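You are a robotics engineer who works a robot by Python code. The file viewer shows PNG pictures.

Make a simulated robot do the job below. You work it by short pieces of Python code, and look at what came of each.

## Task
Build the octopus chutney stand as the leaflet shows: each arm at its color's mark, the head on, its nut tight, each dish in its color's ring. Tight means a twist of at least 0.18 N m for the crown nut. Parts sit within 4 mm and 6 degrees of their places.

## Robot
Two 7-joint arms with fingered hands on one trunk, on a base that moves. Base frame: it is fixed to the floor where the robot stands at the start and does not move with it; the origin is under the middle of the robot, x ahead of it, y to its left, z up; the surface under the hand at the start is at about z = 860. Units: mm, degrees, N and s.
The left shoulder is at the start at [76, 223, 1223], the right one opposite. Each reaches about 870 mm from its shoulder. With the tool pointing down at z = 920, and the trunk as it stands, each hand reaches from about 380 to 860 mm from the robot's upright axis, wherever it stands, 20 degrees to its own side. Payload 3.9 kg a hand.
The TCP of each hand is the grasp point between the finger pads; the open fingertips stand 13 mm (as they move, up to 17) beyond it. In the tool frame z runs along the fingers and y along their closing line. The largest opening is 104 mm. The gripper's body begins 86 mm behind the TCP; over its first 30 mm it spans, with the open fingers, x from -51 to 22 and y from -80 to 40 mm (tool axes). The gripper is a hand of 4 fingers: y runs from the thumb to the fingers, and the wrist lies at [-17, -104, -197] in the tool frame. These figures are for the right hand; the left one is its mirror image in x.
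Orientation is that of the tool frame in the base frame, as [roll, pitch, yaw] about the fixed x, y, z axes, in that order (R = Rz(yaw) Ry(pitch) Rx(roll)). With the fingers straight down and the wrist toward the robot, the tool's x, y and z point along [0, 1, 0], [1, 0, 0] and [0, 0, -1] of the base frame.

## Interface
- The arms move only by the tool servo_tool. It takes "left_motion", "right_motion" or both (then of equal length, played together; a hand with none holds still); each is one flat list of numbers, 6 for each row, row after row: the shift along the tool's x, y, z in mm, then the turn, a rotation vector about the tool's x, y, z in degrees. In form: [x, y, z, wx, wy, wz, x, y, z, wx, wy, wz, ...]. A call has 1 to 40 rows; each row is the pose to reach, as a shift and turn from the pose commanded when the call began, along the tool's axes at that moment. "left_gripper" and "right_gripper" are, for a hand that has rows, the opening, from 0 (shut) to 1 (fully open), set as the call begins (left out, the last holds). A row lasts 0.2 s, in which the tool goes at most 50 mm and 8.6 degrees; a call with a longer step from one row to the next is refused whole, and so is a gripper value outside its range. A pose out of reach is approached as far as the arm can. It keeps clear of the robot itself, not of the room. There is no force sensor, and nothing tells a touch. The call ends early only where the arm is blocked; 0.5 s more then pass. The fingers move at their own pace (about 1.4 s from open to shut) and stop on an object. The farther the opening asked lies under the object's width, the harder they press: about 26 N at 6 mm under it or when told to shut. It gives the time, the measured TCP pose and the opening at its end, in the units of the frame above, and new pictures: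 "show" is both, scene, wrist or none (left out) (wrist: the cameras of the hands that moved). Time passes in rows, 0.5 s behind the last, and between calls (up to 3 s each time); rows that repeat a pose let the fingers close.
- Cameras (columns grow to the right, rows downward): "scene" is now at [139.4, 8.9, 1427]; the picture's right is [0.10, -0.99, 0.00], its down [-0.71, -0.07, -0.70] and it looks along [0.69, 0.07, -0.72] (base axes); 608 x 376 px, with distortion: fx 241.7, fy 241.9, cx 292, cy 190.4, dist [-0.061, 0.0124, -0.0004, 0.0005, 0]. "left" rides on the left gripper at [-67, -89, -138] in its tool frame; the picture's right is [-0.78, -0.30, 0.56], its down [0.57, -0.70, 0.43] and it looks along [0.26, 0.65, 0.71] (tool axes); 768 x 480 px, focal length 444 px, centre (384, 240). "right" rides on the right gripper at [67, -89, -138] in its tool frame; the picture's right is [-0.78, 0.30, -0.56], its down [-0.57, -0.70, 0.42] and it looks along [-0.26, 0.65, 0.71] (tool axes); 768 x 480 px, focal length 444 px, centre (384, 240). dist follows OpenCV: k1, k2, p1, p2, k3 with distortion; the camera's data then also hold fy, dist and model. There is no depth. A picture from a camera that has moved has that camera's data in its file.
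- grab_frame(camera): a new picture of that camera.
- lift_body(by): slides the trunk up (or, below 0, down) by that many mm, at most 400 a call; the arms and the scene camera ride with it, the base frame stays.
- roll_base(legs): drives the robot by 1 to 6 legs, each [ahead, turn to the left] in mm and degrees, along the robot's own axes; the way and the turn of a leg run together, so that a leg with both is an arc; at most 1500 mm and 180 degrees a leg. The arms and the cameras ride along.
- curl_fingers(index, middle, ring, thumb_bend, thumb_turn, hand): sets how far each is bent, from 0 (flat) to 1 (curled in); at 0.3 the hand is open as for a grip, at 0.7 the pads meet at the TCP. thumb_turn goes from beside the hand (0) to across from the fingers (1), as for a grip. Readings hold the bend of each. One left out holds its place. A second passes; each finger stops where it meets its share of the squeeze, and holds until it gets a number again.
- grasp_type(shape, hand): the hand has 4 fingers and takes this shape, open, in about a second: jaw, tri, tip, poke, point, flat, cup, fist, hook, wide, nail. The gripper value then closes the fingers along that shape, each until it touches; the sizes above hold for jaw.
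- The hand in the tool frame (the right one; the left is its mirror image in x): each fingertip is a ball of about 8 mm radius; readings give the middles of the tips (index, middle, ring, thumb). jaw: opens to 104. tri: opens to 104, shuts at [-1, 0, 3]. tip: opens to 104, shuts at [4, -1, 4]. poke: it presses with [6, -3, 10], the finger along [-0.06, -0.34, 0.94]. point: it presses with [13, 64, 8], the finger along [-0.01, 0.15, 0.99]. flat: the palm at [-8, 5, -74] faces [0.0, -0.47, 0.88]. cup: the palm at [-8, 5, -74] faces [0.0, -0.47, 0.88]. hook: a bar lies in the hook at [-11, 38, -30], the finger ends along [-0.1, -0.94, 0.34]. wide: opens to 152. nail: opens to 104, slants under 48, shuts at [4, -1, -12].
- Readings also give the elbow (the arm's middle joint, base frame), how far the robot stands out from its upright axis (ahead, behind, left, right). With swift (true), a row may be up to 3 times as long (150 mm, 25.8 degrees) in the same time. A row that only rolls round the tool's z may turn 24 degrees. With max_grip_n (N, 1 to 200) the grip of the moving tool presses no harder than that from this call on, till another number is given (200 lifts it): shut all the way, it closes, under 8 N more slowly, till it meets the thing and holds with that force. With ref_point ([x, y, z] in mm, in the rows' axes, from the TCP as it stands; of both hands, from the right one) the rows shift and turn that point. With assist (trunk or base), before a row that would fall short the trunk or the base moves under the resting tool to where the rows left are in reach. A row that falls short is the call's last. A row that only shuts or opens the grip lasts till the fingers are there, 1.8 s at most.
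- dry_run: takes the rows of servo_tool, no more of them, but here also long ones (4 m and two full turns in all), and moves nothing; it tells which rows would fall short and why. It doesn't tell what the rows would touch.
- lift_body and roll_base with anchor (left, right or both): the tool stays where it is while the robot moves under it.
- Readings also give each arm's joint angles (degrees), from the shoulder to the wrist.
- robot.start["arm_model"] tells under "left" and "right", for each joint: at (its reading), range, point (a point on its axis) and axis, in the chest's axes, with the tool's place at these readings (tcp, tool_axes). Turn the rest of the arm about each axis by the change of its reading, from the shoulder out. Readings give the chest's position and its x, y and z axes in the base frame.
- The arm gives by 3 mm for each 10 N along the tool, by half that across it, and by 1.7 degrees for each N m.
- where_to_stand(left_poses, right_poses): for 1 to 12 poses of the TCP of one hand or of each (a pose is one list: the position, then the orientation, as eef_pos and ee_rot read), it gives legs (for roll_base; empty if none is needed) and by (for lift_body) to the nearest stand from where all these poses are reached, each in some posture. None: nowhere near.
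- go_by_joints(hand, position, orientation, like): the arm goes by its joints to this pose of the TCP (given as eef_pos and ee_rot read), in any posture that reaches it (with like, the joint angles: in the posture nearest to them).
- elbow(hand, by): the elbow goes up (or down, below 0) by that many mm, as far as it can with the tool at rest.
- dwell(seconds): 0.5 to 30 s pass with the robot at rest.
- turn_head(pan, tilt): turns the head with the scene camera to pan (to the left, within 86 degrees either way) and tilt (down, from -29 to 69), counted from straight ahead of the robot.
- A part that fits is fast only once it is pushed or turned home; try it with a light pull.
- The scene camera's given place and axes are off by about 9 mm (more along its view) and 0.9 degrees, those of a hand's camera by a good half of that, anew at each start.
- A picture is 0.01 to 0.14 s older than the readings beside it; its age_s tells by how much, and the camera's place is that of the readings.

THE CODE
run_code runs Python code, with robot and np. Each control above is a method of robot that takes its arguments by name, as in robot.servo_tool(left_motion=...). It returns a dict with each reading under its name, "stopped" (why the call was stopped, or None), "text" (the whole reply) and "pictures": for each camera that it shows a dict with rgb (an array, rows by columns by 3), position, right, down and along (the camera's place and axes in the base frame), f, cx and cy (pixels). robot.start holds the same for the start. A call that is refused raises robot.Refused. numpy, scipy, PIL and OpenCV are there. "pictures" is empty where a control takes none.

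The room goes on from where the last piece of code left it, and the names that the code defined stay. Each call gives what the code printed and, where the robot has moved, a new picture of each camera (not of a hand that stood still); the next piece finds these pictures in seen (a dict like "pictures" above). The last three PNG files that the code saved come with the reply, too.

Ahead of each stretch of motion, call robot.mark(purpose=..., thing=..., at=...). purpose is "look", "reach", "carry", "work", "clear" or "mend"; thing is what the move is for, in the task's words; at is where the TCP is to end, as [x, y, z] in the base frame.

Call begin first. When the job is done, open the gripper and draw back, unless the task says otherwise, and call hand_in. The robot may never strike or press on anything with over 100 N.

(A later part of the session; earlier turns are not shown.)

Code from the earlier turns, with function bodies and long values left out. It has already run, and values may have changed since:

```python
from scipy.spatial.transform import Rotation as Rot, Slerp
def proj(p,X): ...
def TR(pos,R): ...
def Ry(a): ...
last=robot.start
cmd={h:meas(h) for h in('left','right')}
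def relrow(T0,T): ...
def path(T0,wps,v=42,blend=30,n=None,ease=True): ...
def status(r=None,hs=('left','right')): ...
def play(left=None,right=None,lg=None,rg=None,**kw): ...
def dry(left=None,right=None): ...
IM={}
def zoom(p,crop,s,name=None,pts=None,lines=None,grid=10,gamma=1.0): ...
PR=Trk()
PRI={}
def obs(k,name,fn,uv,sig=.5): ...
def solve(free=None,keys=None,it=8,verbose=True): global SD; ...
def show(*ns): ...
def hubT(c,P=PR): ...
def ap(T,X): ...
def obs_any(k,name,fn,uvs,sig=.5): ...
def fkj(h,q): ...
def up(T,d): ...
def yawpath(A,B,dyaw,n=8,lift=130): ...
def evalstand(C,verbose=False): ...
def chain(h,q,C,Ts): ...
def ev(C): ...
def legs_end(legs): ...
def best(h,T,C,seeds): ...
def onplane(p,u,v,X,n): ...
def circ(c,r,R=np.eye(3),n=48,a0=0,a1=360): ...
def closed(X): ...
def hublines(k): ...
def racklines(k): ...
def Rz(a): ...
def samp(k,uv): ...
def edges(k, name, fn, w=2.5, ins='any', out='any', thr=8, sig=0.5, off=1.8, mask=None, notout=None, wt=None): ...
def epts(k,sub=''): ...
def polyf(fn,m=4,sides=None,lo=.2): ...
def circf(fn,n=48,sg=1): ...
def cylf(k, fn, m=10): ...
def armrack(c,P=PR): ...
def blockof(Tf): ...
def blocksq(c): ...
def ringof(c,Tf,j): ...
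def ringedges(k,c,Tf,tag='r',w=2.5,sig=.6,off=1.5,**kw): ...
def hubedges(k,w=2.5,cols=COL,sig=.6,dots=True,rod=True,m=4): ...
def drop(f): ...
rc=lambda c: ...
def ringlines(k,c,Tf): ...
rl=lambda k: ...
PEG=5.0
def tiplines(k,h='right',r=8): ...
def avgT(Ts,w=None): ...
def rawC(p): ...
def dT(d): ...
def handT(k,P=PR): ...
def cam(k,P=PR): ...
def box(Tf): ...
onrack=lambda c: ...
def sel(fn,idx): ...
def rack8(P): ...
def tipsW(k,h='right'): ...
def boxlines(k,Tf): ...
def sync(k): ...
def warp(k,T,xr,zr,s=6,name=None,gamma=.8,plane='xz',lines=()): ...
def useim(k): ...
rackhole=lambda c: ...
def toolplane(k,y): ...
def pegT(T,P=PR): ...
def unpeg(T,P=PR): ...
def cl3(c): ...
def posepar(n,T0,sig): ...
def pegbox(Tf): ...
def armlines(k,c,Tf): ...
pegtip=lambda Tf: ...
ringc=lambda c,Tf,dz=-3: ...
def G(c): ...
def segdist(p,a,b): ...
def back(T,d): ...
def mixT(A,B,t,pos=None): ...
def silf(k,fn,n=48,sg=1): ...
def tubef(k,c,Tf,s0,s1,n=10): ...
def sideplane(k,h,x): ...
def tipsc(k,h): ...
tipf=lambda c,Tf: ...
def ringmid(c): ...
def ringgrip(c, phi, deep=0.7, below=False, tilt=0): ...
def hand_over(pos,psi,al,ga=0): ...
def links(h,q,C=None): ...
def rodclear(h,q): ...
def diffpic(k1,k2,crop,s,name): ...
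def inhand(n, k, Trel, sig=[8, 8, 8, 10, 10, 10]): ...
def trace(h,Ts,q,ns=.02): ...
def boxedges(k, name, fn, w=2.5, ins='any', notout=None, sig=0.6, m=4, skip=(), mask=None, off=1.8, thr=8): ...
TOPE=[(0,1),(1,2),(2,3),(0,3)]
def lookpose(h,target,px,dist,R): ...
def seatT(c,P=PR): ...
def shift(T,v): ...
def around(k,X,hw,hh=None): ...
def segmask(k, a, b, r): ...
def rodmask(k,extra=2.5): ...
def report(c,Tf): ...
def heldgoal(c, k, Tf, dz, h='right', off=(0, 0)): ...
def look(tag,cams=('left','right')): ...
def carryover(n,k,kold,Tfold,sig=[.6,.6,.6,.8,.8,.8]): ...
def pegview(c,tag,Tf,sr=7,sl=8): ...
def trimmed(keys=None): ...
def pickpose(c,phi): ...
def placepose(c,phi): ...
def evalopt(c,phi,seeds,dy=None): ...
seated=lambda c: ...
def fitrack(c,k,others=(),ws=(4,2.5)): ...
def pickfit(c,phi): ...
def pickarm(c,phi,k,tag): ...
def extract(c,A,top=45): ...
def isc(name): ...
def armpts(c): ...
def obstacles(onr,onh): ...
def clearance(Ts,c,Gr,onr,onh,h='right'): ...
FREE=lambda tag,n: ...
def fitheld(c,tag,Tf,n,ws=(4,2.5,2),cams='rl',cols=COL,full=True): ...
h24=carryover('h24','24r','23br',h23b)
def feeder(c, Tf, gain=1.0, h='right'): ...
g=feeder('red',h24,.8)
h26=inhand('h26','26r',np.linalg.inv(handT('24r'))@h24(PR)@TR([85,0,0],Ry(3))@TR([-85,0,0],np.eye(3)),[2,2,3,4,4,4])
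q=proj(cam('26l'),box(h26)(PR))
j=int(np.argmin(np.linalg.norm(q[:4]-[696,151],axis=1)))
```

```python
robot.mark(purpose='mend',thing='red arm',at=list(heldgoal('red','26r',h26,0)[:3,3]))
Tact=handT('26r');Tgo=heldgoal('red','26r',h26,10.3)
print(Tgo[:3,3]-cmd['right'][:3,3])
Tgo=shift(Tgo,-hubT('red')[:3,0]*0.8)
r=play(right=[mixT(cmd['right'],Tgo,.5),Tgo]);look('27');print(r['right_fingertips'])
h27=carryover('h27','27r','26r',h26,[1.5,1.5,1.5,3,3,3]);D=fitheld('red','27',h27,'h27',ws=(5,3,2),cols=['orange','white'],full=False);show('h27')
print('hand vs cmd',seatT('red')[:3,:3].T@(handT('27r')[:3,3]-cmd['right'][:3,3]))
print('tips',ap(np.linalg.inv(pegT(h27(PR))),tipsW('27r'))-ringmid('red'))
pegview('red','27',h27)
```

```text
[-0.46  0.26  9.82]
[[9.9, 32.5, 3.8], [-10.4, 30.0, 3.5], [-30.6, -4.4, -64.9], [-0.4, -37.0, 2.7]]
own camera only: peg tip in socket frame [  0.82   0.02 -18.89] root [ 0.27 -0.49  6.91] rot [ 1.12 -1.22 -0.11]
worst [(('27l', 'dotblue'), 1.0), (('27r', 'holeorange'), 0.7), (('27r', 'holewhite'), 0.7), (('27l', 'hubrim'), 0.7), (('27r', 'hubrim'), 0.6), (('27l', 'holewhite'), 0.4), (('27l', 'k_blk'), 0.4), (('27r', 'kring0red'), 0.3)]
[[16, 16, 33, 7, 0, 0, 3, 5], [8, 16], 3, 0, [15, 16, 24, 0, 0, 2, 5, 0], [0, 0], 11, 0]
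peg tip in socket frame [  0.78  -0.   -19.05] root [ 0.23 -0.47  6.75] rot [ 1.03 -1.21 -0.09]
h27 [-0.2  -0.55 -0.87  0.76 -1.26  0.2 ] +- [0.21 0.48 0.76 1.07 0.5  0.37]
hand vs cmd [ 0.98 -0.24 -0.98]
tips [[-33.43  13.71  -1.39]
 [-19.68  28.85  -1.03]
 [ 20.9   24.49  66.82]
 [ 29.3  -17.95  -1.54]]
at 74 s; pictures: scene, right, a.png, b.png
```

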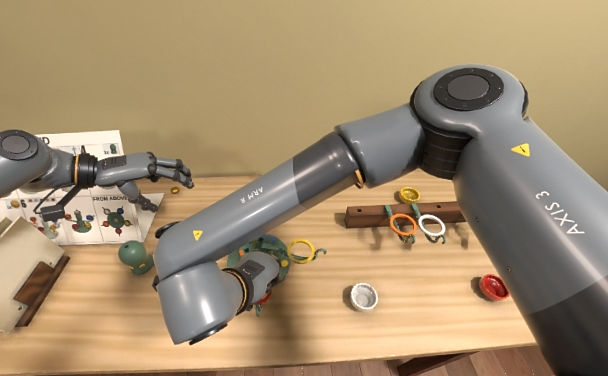

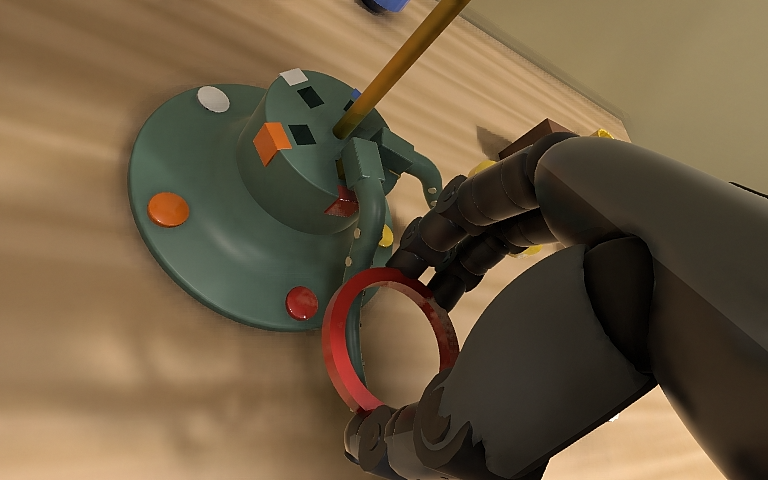

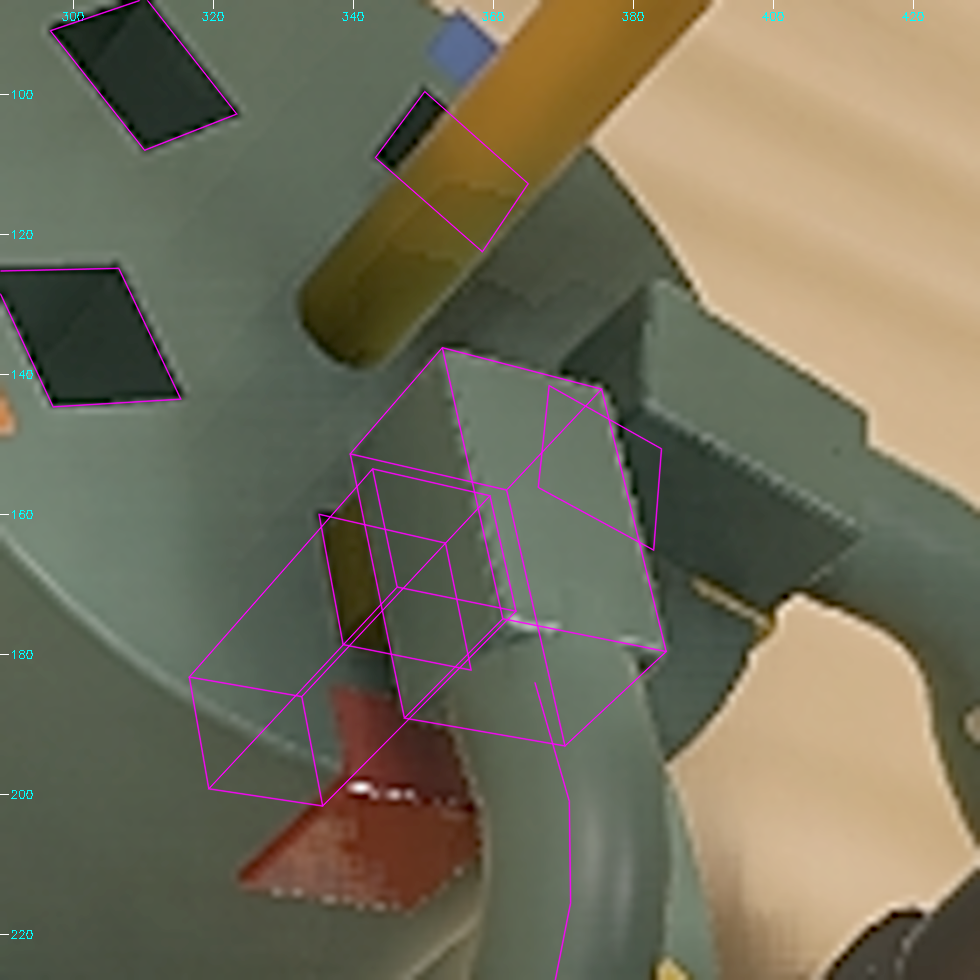

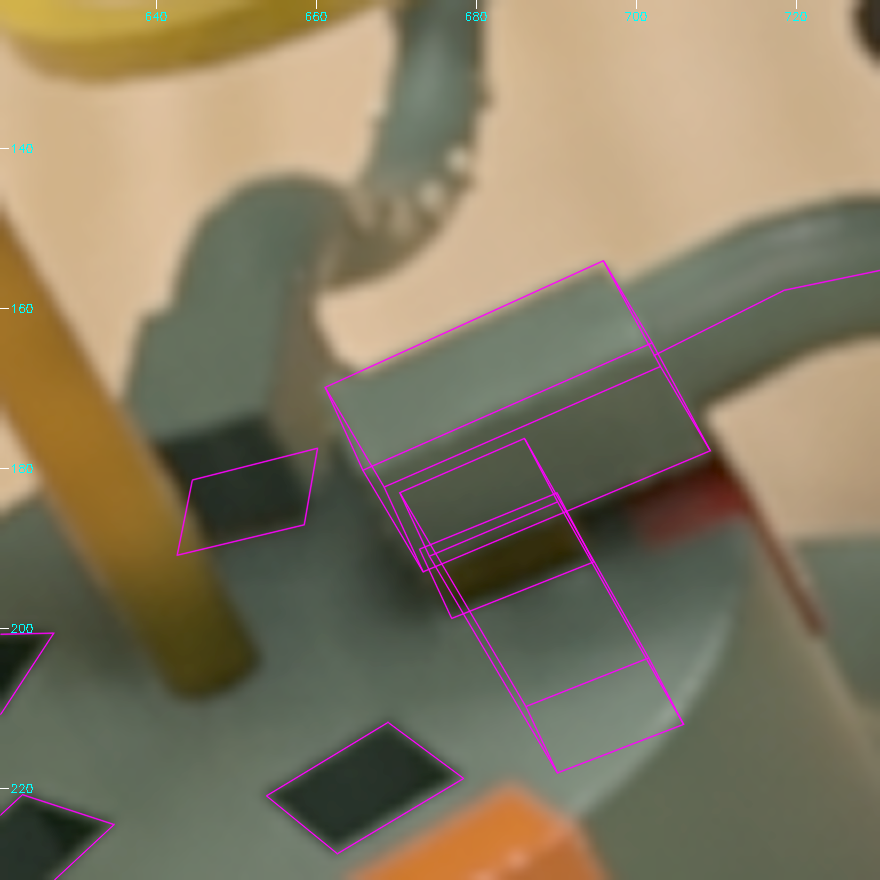

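```python
T0=cmd['right'].copy();Rs=seatT('red')[:3,:3]
robot.mark(purpose='work',thing='red arm',at=list(T0[:3,3]-[0,0,7.5]))
r=play(right=[shift(T0,Rs@[-.6,.15,-2]),shift(T0,Rs@[-.8,.2,-5]),shift(T0,Rs@[-.8,.2,-7.6])]);look('28')
h28=carryover('h28','28r','27r',h27,[1.5,1.5,1.5,3,3,3]);D=fitheld('red','28',h28,'h28',ws=(5,3,2),cols=['orange','white'],full=False);show('h28')
print('hand vs cmd',seatT('red')[:3,:3].T@(handT('28r')[:3,3]-cmd['right'][:3,3]))
zoom(IM['28l'],around('28l',hubT('red')[:3,3]+[0,0,8],60,50),8,'b.png',lines=boxlines('28l',seated('red')),grid=20,gamma=.7)
```

```text
own camera only: peg tip in socket frame [ -0.34  -0.27 -24.94] root [-0.5  -0.47  0.88] rot [ 0.44 -0.36  0.1 ]
worst [(('28l', 'dotblue'), 1.0), (('28r', 'holeorange'), 0.8), (('28r', 'holewhite'), 0.8), (('28l', 'hubrim'), 0.7), (('28r', 'hubrim'), 0.6), (('28l', 'k_blk'), 0.6), (('28r', 'dotyellow'), 0.5), (('28r', 'dotred'), 0.4)]
[[16, 16, 35, 6, 3, 0, 0, 5], [8, 16], 0, 0, [16, 16, 27, 0, 0, 2, 4, 0], [0, 0], 3, 0]
peg tip in socket frame [ -0.21  -0.5  -24.84] root [-0.4  -0.68  0.97] rot [ 0.4  -0.43  0.15]
h28 [ 0.23  0.07  0.3  -0.61  0.74  0.1 ] +- [0.26 0.56 0.92 1.21 0.85 0.84]
hand vs cmd [ 1.08 -0.24 -0.56]
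at 75 s; pictures: scene, right, b.png
```

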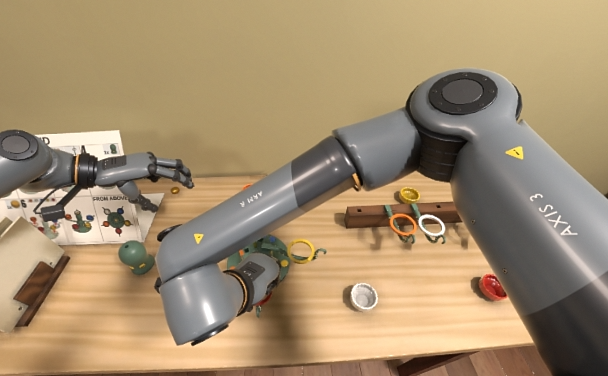

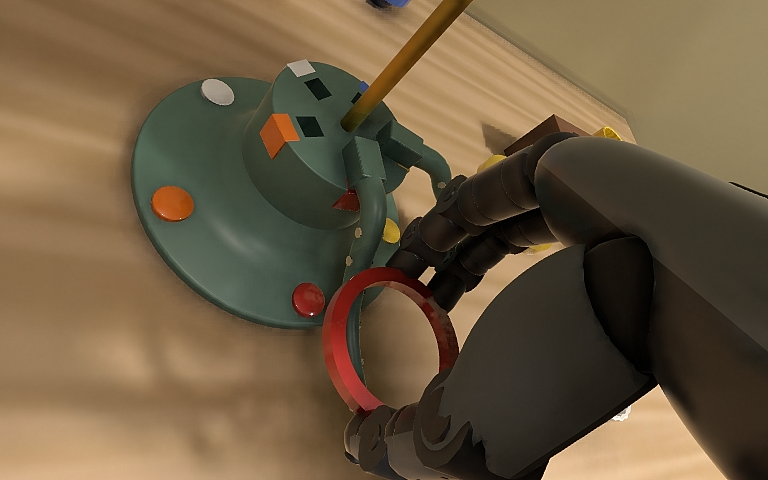

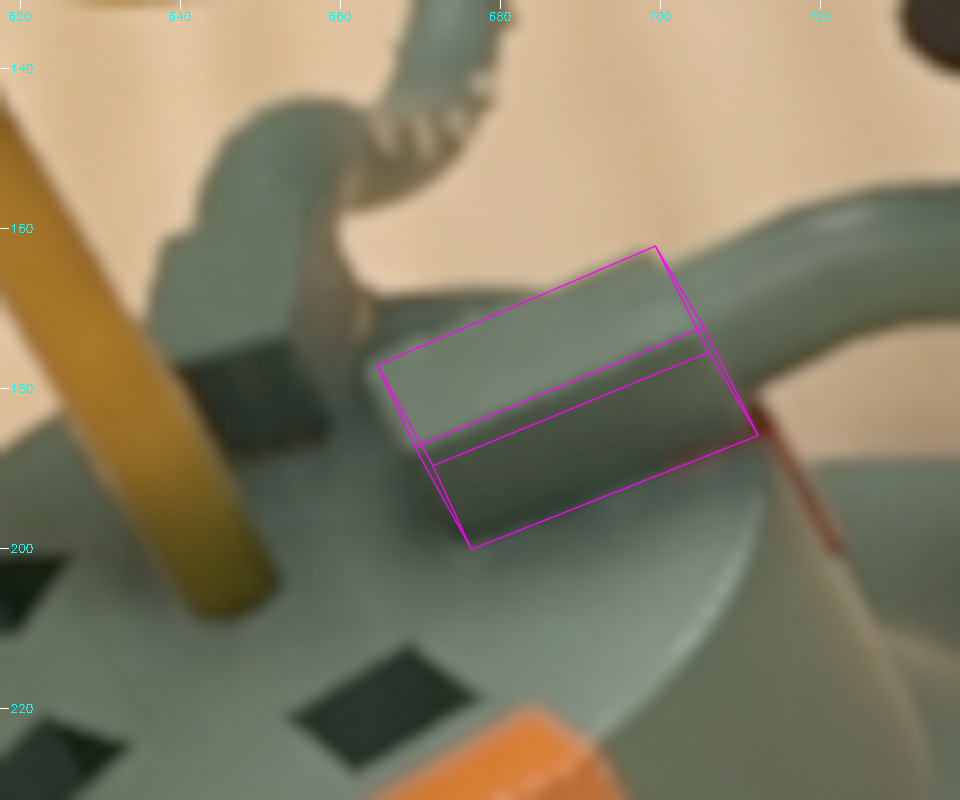

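```python
drop(lambda k:k[0][:2] in('23','24','25','26','27','28'))
def release_and_go(c,Hh,via,thing,at,onr,onh,rg=.74,v=46,run=True,rise=70):
    R0=cmd['right'].copy()
    Ts1=[R0]*2+[up(R0,6),up(R0,22)]
    Ts2=path(up(R0,22),[up(R0,rise)]+[mixT(R0,Hh,t,p) for t,p in via]+[up(Hh,50),Hh],v=v,blend=30)
    d=dry(right=Ts1+Ts2)['text'];print(len(Ts2),d[:200 if 'every' not in d else 25])
    print(clearance(Ts1+Ts2,None,np.eye(4),onr,onh)[1]);b,q2=trace('right',Ts1+Ts2,np.array(last['right_joint angles']));print(b.T[:3],q2.round())
    if run and 'every row' in d:
        robot.mark(purpose='clear',thing=c+' arm',at=list(up(R0,22)[:3,3]))
        play(right=Ts1,rg=rg)
        robot.mark(purpose='reach',thing=thing,at=list(at))
        play(right=Ts2+[Ts2[-1]]);status(hs=['right'])
A=pickpose('blue',66);Hh=up(A,30)
release_and_go('red',Hh,[(.35,[600,0,1030]),(.85,[760,-270,1045])],'blue arm',A[:3,3],['orange','white','blue'],['red','yellow'],run=False)
```

```text
16 every row is in reach
rig
[ 3  3  3 11 28 41 67 56 59 73 71 47 46 53 60 77 78 63 43 30]
[[  0   0   0   0   0   0   0   0   0   0   0   0   0   0   0   0   0   0   0   0]
 [ 24  26  27  28  28  27  27  25  24  23  24  24  22  21  20  20  20  21  24  25]
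 [134 134 131 125 116 105 118 143 175 209 244 281 317 349 386 425 464 500 500 495]] [  94.   80. -109.   84. -100.   90.  -54.]
at 75 s; pictures: scene
```

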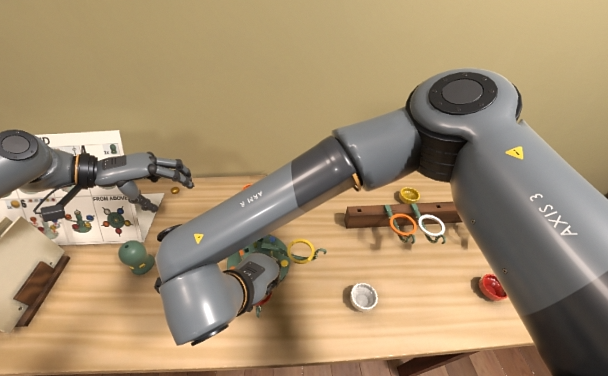

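```python
release_and_go('red',Hh,[(.35,[600,0,1030]),(.85,[760,-270,1045])],'blue arm',A[:3,3],['orange','white','blue'],['red','yellow'])
look('29',('left','right','scene'))
fitrack('blue','29r')
zoom(IM['29r'],(80,150,520,480),3,'a.png',lines=armlines('29r','blue',onrack('blue'))+tiplines('29r'),grid=20,gamma=.8,pts=epts('29r'))
hubedges('29l',3,cols=['orange','white','blue'],rod=False);solve(free=['e_29l'],it=3,verbose=False)
zoom(IM['29l'],(570,50,768,230),6,'b.png',lines=armlines('29l','red',seated('red'))+hublines('29l')[:5],grid=20,gamma=.8)
print(np.round(relrow(handT('29r'),pickfit('blue',66)),2))
```

```text
16 every row is in reach
rig
[ 3  3  3 11 28 41 67 56 59 73 71 47 46 53 60 77 78 63 43 30]
[[  0   0   0   0   0   0   0   0   0   0   0   0   0   0   0   0   0   0   0   0]
 [ 24  26  27  28  28  27  27  25  24  23  24  24  22  21  20  20  20  21  24  25]
 [134 134 131 125 116 105 118 143 175 209 244 281 317 349 386 425 464 500 500 495]] [  94.   80. -109.   84. -100.   90.  -54.]
t 80.7 stopped None chest [193.0, 13.7, 1216.2] base [193.6, 12.1, 8.1]
right [782.8, -361.2, 980.0] [-179.8, 0.0, -7.7] w 78.0 err [-0.69 -1.3   2.19] [ 0.2  -0.03 -0.22] q [93.2, 81.0, -107.3, 84.4, -101.1, 91.3, -54.3]
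worst [(('22r', 'kring0red'), 1.4), (('7r', 'fring0yellow'), 1.3), (('6l', 'f_tube'), 1.3), (('9l', 'h_tube'), 1.3), (('15l', 'k_peg'), 1.3), (('x', 'block_on_rack'), 1.2), (('15l', 'kring0yellow'), 1.2), (('6s', 'f_pegtip'), 1.1)]
[[26, 22], 3]
arm_blue [89.48 15.28] +- [0.22 0.34]
rp_blue [ 0.09  0.04  0.   -0.13  1.52  0.08] +- [0.22 0.26 0.05 0.16 0.18 0.18]
e_29r [-0.01  0.51  0.06  0.02  0.03  0.03] +- [0.44 0.44 0.39 0.11 0.11 0.1 ]
[ 0.94 -1.91 33.9   0.54  1.34 -0.3 ]
at 81 s; pictures: scene, right, a.png, b.png
```

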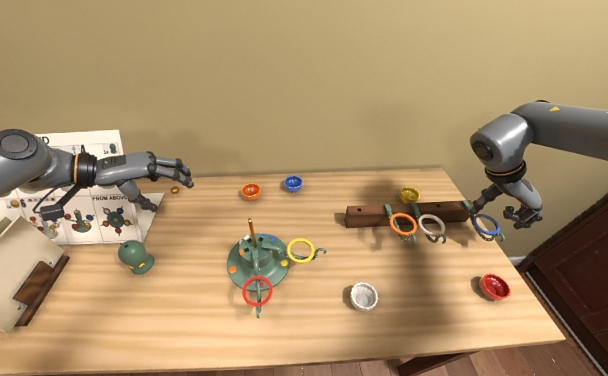

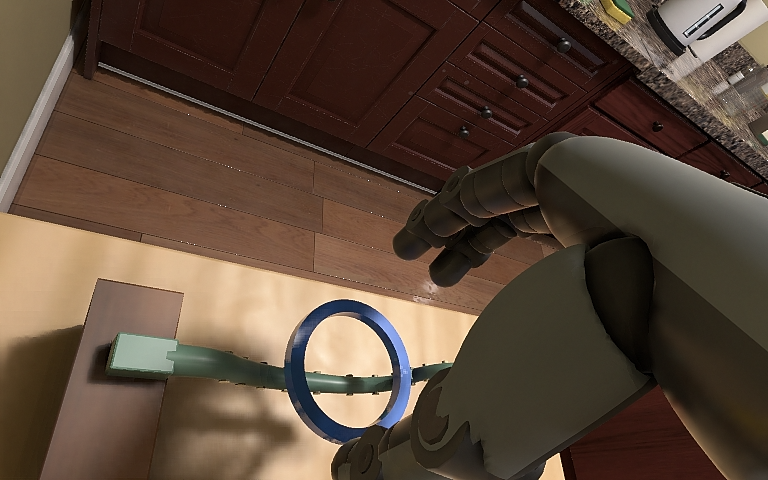

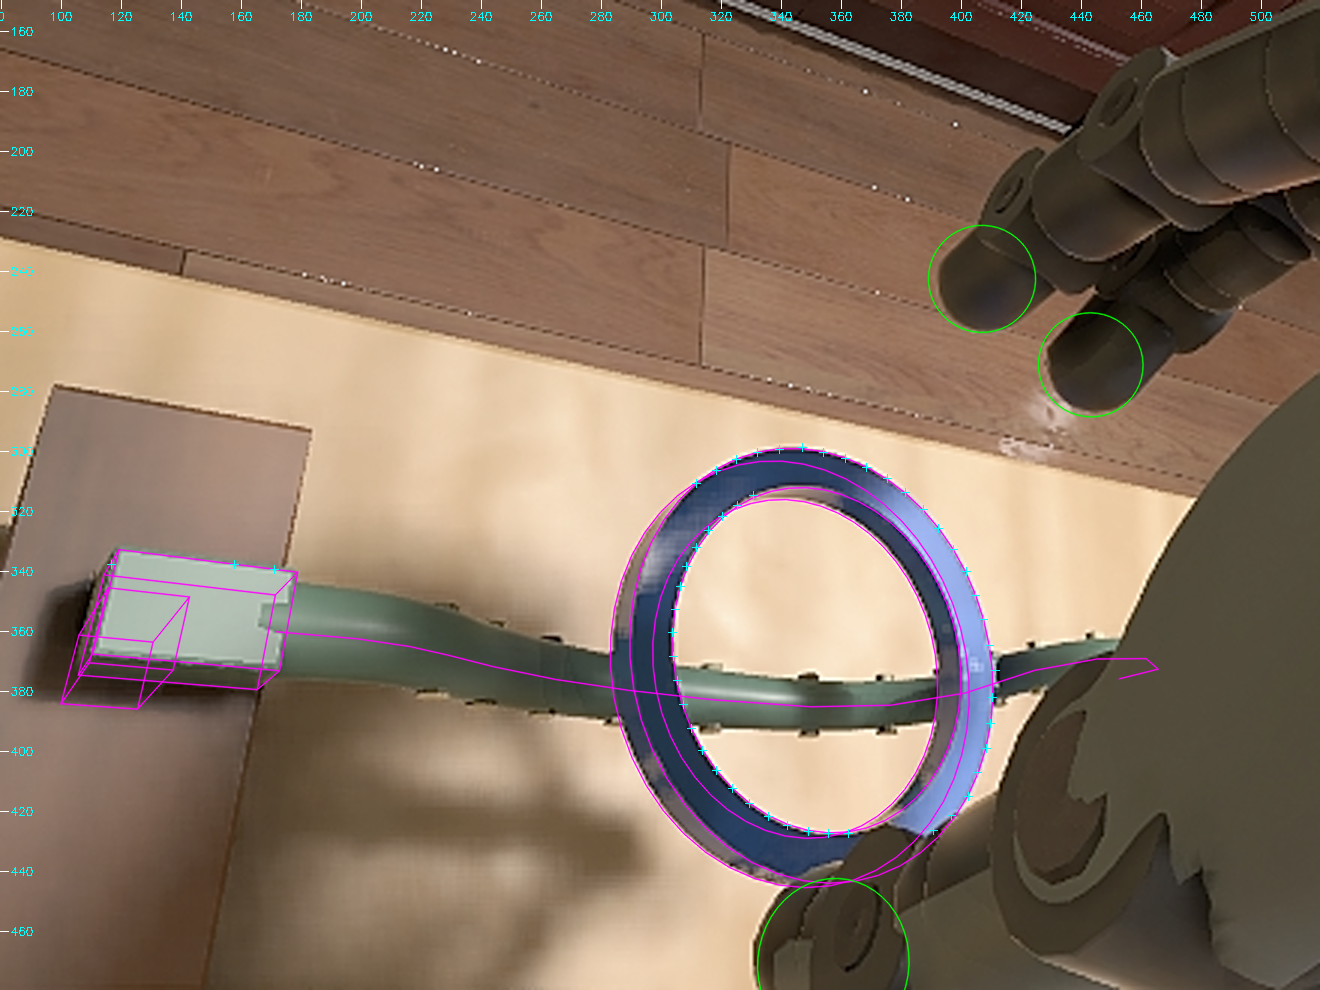

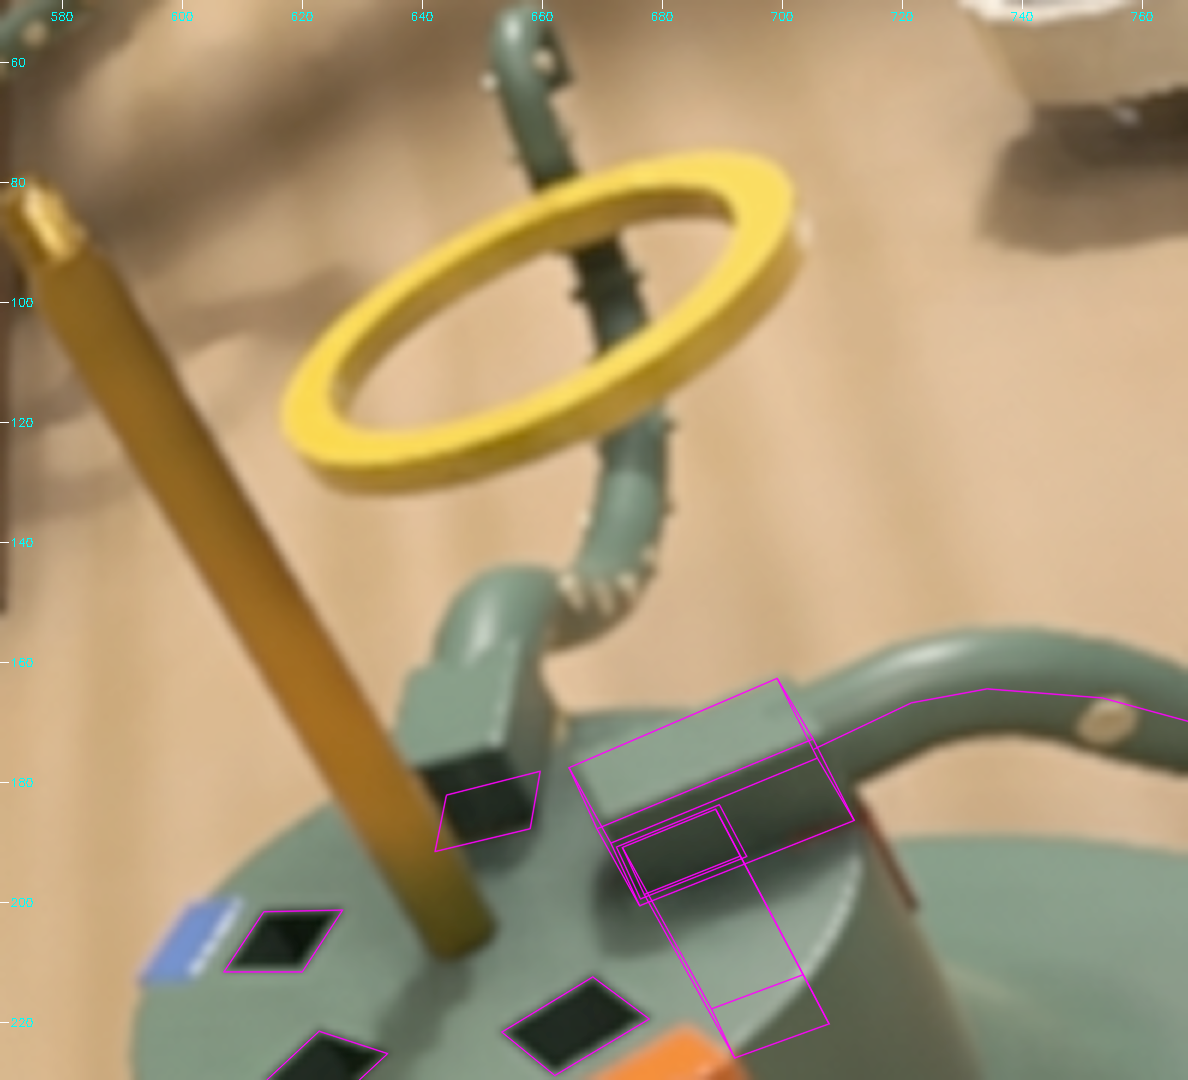

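```python
obs('29r','rackb',sel(rack8,[2,3]),[(183.3,292.7),(97.5,277.7)],.7)
obs('29r','bblue',sel(box(onrack('blue')),[0,1,2]),[(111.5,366.5),(119.3,333),(178.7,340.3)],.8)
drop(lambda k:k==('29r','r_blkblue'));solve(it=2)
print(np.round(relrow(handT('29r'),pickfit('blue',66)),2))
def heldfit(c,n,k,Gr,ws=(5,3,2)):
    Tf=inhand(n,k,unpeg(np.linalg.inv(Gr)),[2,2,2,3,3,3])
    for w in ws:
        o=[ringedges(k,c,Tf,'k',w=w,off=2.5,sig=.8) if c!='white' else [edges(k,'kring%d'%j+c,silf(k,ringof(c,Tf,j),48,1-2*j),w,sig=.9,thr=12) for j in(0,1)],boxedges(k,'k_blk',box(Tf),w,'green','green'),boxedges(k,'k_peg',pegbox(Tf),w,'peg','peg',skip=TOPE,m=5)]
        solve(free=[n],it=3,verbose=False)
    print(o,PR[n]);return Tf
A=pickarm('blue',66,'29r','30')
if 46<last['right_gripper_width']<58:
    robot.mark(purpose='carry',thing='blue arm',at=list(placepose('blue',66)[:3,3]))
    Ts,Gr=extract('blue',A)
    r=play(right=Ts);print(r['right_gripper_width'],r['right_fingertips']);look('31',('right',))
    h31=heldfit('blue','h31','31r',Gr)
    zoom(IM['31r'],(60,220,500,460),3,'a.png',lines=armlines('31r','blue',h31)+tiplines('31r'),grid=20,gamma=.8)
```

```text
worst [(('22r', 'kring0red'), 1.4), (('x', 'block_on_rack'), 1.3), (('7r', 'fring0yellow'), 1.3), (('6l', 'f_tube'), 1.3), (('9l', 'h_tube'), 1.3), (('15l', 'k_peg'), 1.3), (('15l', 'kring0yellow'), 1.2), (('29l', 'hubrim'), 1.2)]
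[ 0.97 -1.93 33.82  0.55  1.37 -0.18]
sync right [-1.45 -1.64  1.44] [ 0.2   0.01 -0.18]
51.0 [[10.9, 34.2, 3.6], [-11.1, 33.3, 4.0], [-30.2, -5.8, -64.0], [-0.4, -35.4, 3.2]] [0.5, 0.5, 1.0, 0.51, 1.0]
50.9 [[10.9, 34.2, 3.6], [-11.1, 33.3, 4.0], [-30.1, -4.5, -63.3], [-0.5, -36.1, 3.6]]
[[14, 15], 11, 8] [ 0.17  1.6   0.77 -0.63 -2.03  1.68]
at 86 s; pictures: scene, right, a.png
```

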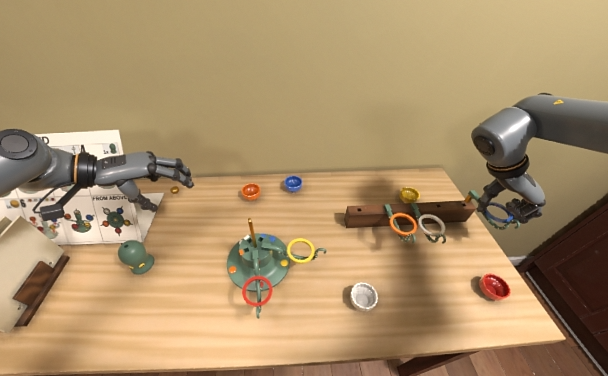

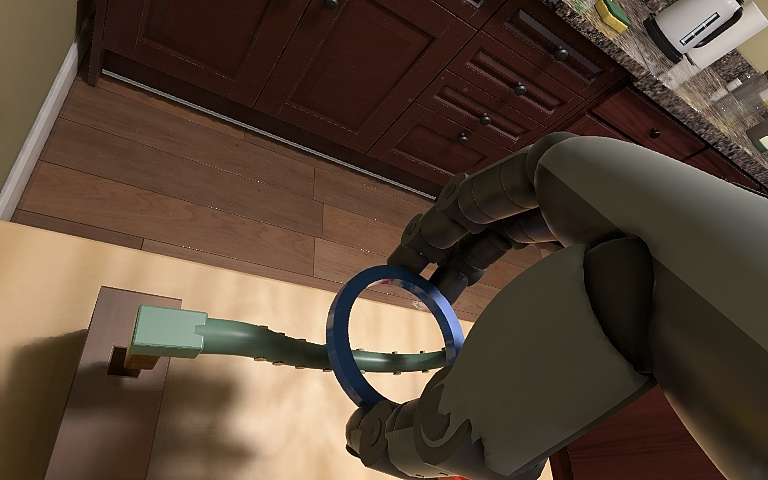

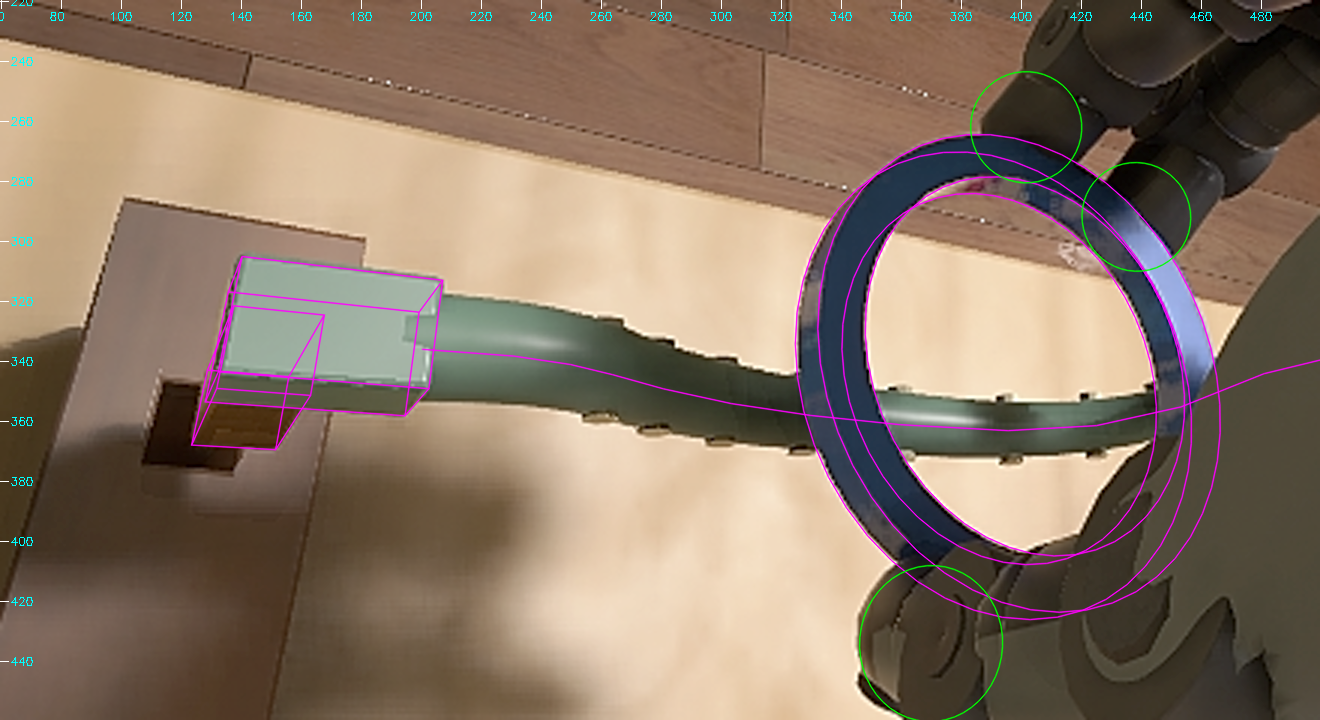

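```python
print(status() if callable(status) else status)
```

```text
t 85.9 stopped None chest [193.1, 13.8, 1216.2] base [193.5, 12.1, 8.1]
left [615.5, 373.6, 1050.7] [155.7, -0.1, 41.9] w 81.6 err [ 0.78 -0.74 -0.93] [-0.16 -0.27 -0.1 ] q [-30.5, 86.5, 31.2, 122.1, 134.6, -45.2, -52.6]
right [781.7, -360.0, 991.8] [179.9, -0.2, -7.2] w 50.9 err [-2.08 -0.54 -1.04] [-0.12 -0.19  0.24] q [95.6, 81.3, -108.4, 84.9, -100.8, 92.2, -54.8]
None
at 86 s; pictures: none, as the robot has not moved
```

```python
sync('31r');Gr=np.linalg.inv(pegT(h31(PR)))@handT('31r')
Hb=seatT('blue')@TR([0,0,26+7],np.eye(3))@Gr
print(cmd['right'][:3,3],Hb[:3,3],Rot.from_matrix(Hb[:3,:3]).as_euler('xyz',degrees=True),Rot.from_matrix(cmd['right'][:3,:3]).as_euler('xyz',degrees=True))
out=seatT('blue')[:3,0];print(out)
R0=cmd['right'].copy()
```

```text
sync right [-1.49  0.54 -1.48] [-0.12 -0.19  0.28]
[ 782.29 -358.92  991.36] [705.89 159.58 989.11] [-179.72   -2.11  140.01] [179.91  -0.2   -7.16]
[ 0.97 -0.25  0.  ]
at 86 s; pictures: none, as the robot has not moved
```

```python
def mid(A,B,t,p):return mixT(A,B,t,np.array(p,float))
wps=[up(R0,50),mid(R0,Hb,.22,[790,-290,1075]),mid(R0,Hb,.85,[750,80,1075]),shift(Hb,out*20+[0,0,50]),Hb]
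Ts=path(R0,wps,v=46,blend=30)
print(len(Ts),dry(right=Ts)['text'][:300])
print(clearance(Ts,'blue',Gr,['orange','white'],['red','yellow']))
b,q2=trace('right',Ts,np.array(last['right_joint angles']));print(b.T,q2.round())
print(np.array([T[:3,3] for T in Ts]).round().T)
```

```text
22 every row is in reach
right fingertips at the last pose, as now bent (base frame): [[723.0, 192.0, 985.0], [738.0, 178.0, 984.0], [731.0, 135.0, 1052.0], [685.0, 132.0, 986.0]]
[[ 98 108 113 104  97  91  86  80  78  77  76  78  84  99 105  99  96  81  58  37  23  17]
 [ 95 105 112 112 113 114 115 107 104 104 104 106 113 125 142 152 151 140 127 111  84  71]]
[[  0   0   0   0   0   0   0   0   0   0   0   0   0   0   0   0   0   0   0   0   0   0]
 [ 20  18  20  22  24  26  28  31  33  34  34  34  34  35  37  40  43  36  28  21  23  26]
 [505 506 494 485 478 463 443 423 398 372 346 320 293 266 240 216 193 170 148 126 111 106]
 [544 534 511 489 469 442 409 378 350 324 301 280 262 246 233 221 211 197 179 156 125 111]] [  92.   46.  -88.   95.  -99.   43. -146.]
[[ 782.  784.  785.  787.  789.  788.  785.  781.  778.  775.  771.  768.  765.  761.  758.  754.  751.  744.  735.  724.  712.  706.]
 [-359. -347. -331. -314. -297. -273. -242. -210. -179. -148. -117.  -86.  -55.  -24.    8.   39.   70.   98.  124.  151.  158.  160.]
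 [1014. 1047. 1055. 1063. 1071. 1075. 1075. 1075. 1075. 1075. 1075. 1075. 1075. 1075. 1075. 1075. 1074. 1066. 1054. 1035. 1004.  989.]]
at 86 s; pictures: scene
```

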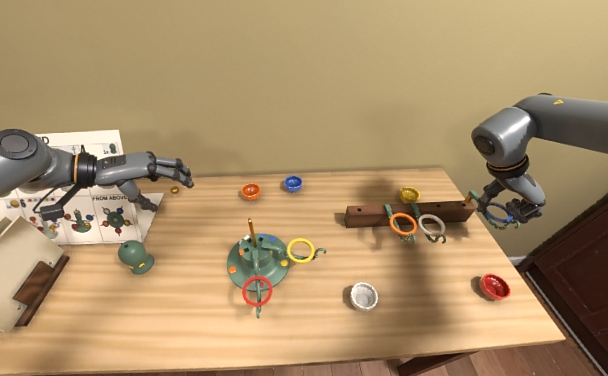

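```python
robot.mark(purpose='carry',thing='blue arm',at=list((seatT('blue')@Gr)[:3,3]))
play(right=Ts+[Ts[-1]]);status()
look('32')
h32=carryover('h32','32r','31r',h31)
useim('32l')
D=report('blue',h32)
pegview('blue','32',h32)
```

```text
t 91.3 stopped None chest [193.2, 14.0, 1216.5] base [193.6, 12.1, 8.1]
left [615.5, 373.8, 1050.7] [155.7, -0.1, 41.9] w 81.6 err [ 0.78 -0.54 -0.93] [-0.16 -0.27 -0.1 ] q [-30.5, 86.5, 31.1, 122.1, 134.6, -45.2, -52.6]
right [710.3, 160.7, 989.0] [-179.5, -2.0, 139.4] w 50.3 err [ 4.41  1.12 -0.11] [-0.24  0.06 -0.61] q [95.1, 46.0, -92.5, 94.6, -96.8, 40.7, -145.6]
peg tip in socket frame [3.55 2.48 7.11] root [ 3.56  2.6  32.84] rot [-0.27  0.02 -0.55]
at 91 s; pictures: scene, right, a.png, b.png
```

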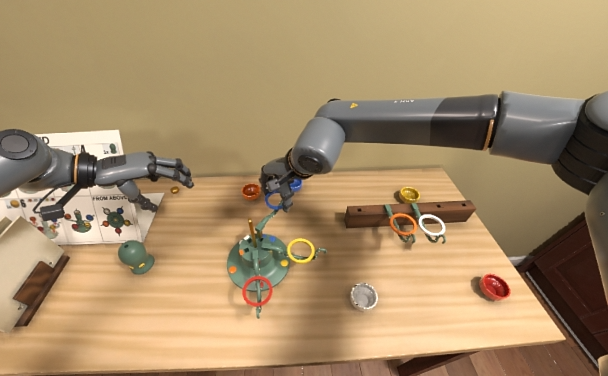

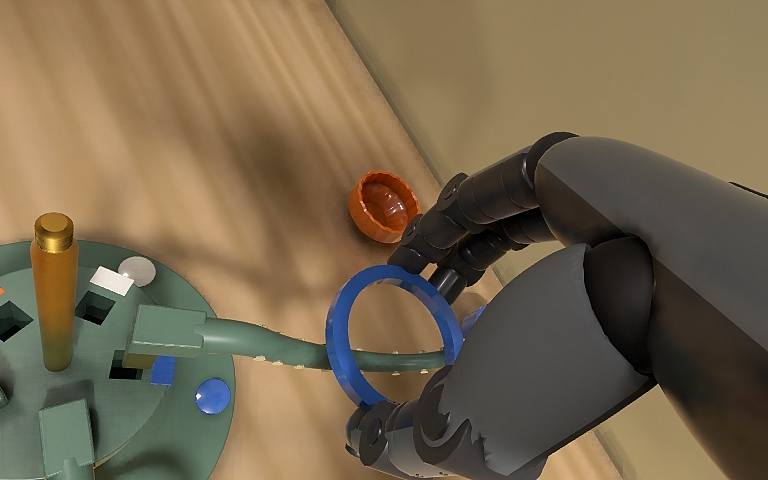

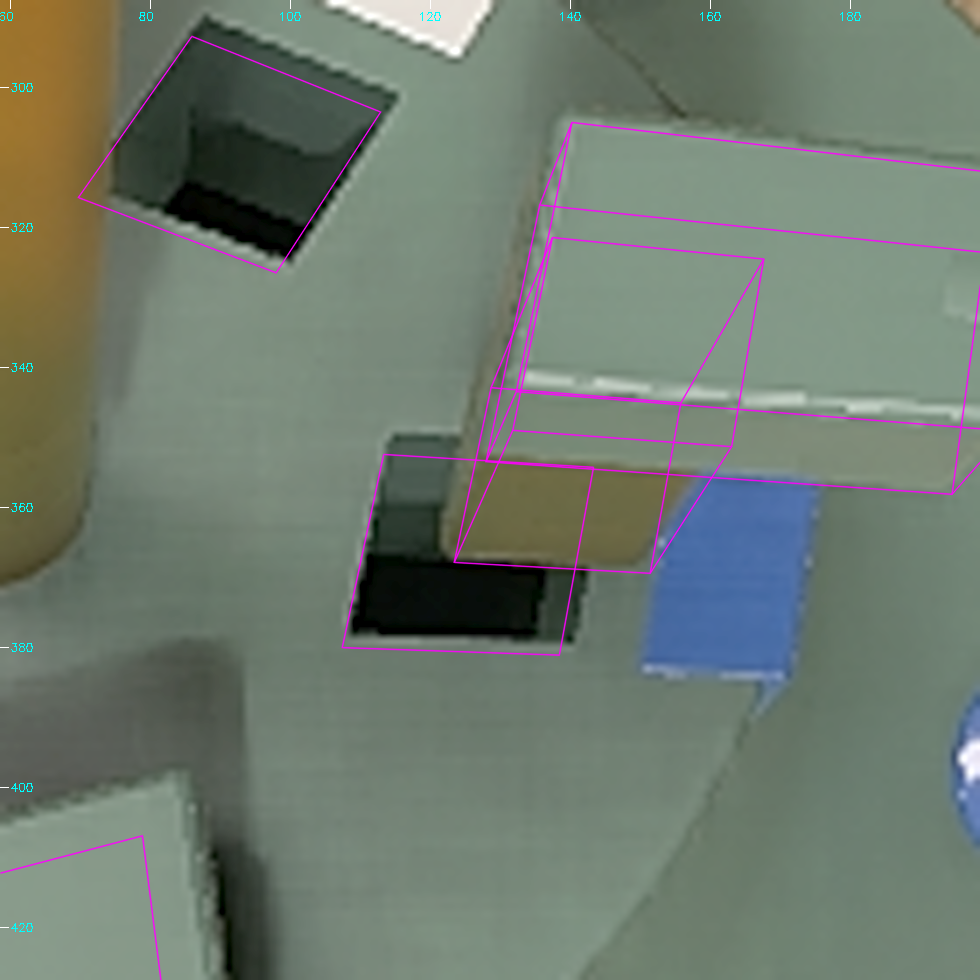

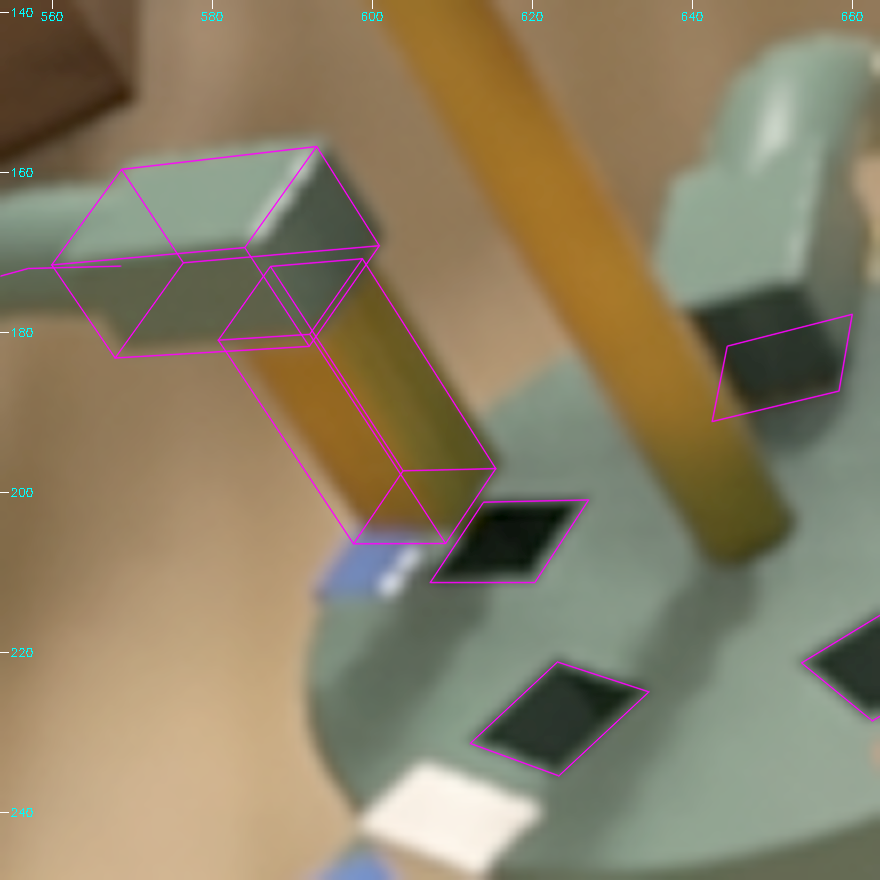

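```python
D=fitheld('blue','32',h32,'h32',cols=['blue','white','orange'])
print(PR['h32'],PR['e_32r'],PR['e_32l'])
pegview('blue','32',h32)
```

```text
own camera only: peg tip in socket frame [2.7  1.56 7.9 ] root [ 2.88  1.83 33.64] rot [-0.58  0.41 -0.5 ]
worst [(('x', 'block_on_rack'), 1.4), (('22r', 'kring0red'), 1.4), (('32r', 'holeblue'), 1.4), (('7r', 'fring0yellow'), 1.3), (('6l', 'f_tube'), 1.3), (('9l', 'h_tube'), 1.3), (('15l', 'k_peg'), 1.3), (('15l', 'kring0yellow'), 1.2)]
[[11, 15, 8, 16, 0, 0, 5, 3, 0], [19, 17], 3, 0, [14, 16, 16, 30, 0, 0, 0, 4, 0], [20, 9], 12, 14]
peg tip in socket frame [2.95 1.82 7.18] root [ 3.09  1.98 32.97] rot [-0.34  0.3  -0.55]
[-0.    0.06 -0.49 -0.1   0.26 -0.13] [-0.05 -0.77 -0.19 -0.01  0.04 -0.08] [ 0.12 -0.46 -0.22 -0.01 -0.01 -0.07]
at 91 s; pictures: a.png, b.png
```

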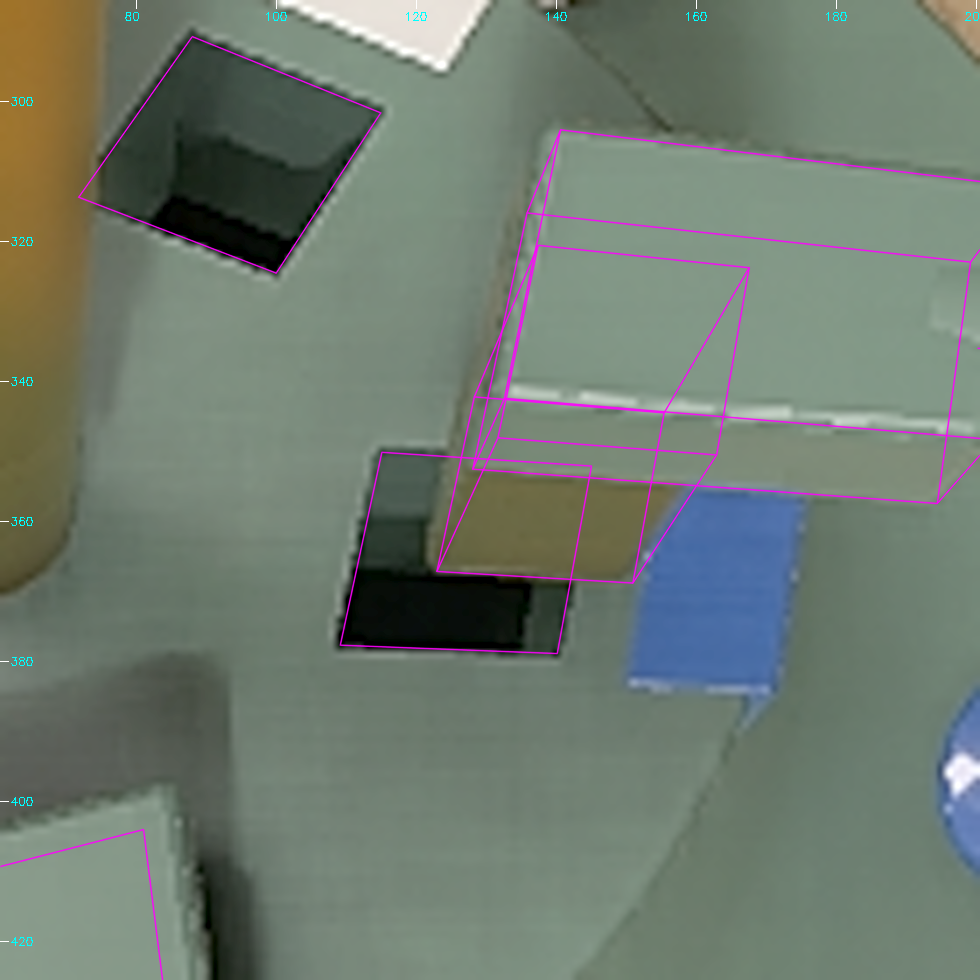

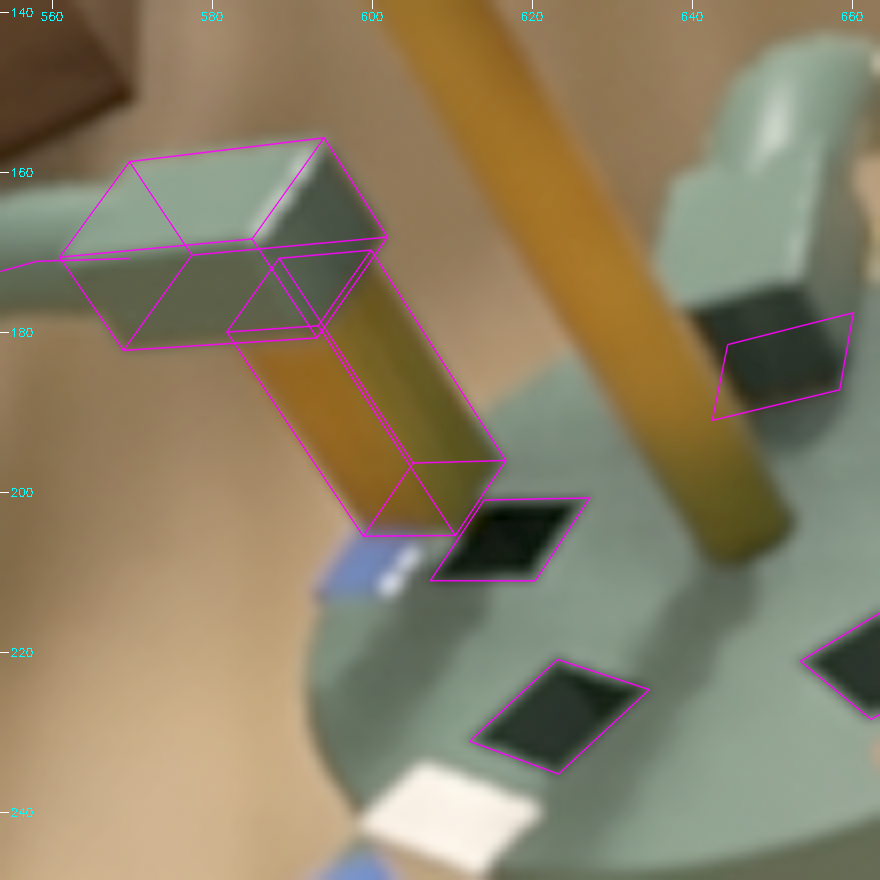

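```python
sync('32r')
def heldgoal2(c,k,Tf,dz,pitch=-.6,off=(0,0)):
    tipc=TR([PR['peg'][0]-PEG,0,-26],np.eye(3))
    return seatT(c)@TR([off[0],off[1],dz],np.eye(3))@tipc@TR([0,0,0],Ry(pitch))@np.linalg.inv(tipc)@np.linalg.inv(pegT(Tf(PR)))@handT(k)
G=heldgoal2('blue','32r',h32,28)
play(right=[mixT(cmd['right'],G,.6),G,G])
look('33');h33=carryover('h33','33r','32r',h32);useim('33l')
D=fitheld('blue','33',h33,'h33',cols=['blue','white','orange'],full=False)
pegview('blue','33',h33)
```

```text
sync right [3.47 0.36 0.02] [-0.22  0.1  -0.47]
own camera only: peg tip in socket frame [ 0.47 -3.38  2.52] root [ 0.23 -3.29 28.31] rot [-0.22 -0.53  1.45]
worst [(('33r', 'holeorange'), 1.3), (('33r', 'holewhite'), 1.1), (('33l', 'k_blk'), 1.1), (('33l', 'kring0blue'), 1.0), (('33r', 'kring0blue'), 0.9), (('33l', 'holeblue'), 0.8), (('33r', 'hubrim'), 0.7), (('33r', 'dotblue'), 0.6)]
[[0, 11, 13, 22, 0, 0, 3, 3, 0], [20, 17], 5, 0, [6, 16, 16, 28, 0, 0, 0, 4, 0], [20, 7], 11, 14]
peg tip in socket frame [ 0.37 -3.17  2.33] root [ 0.18 -3.3  28.12] rot [ 0.27 -0.43  1.5 ]
at 92 s; pictures: scene, right, a.png, b.png
```

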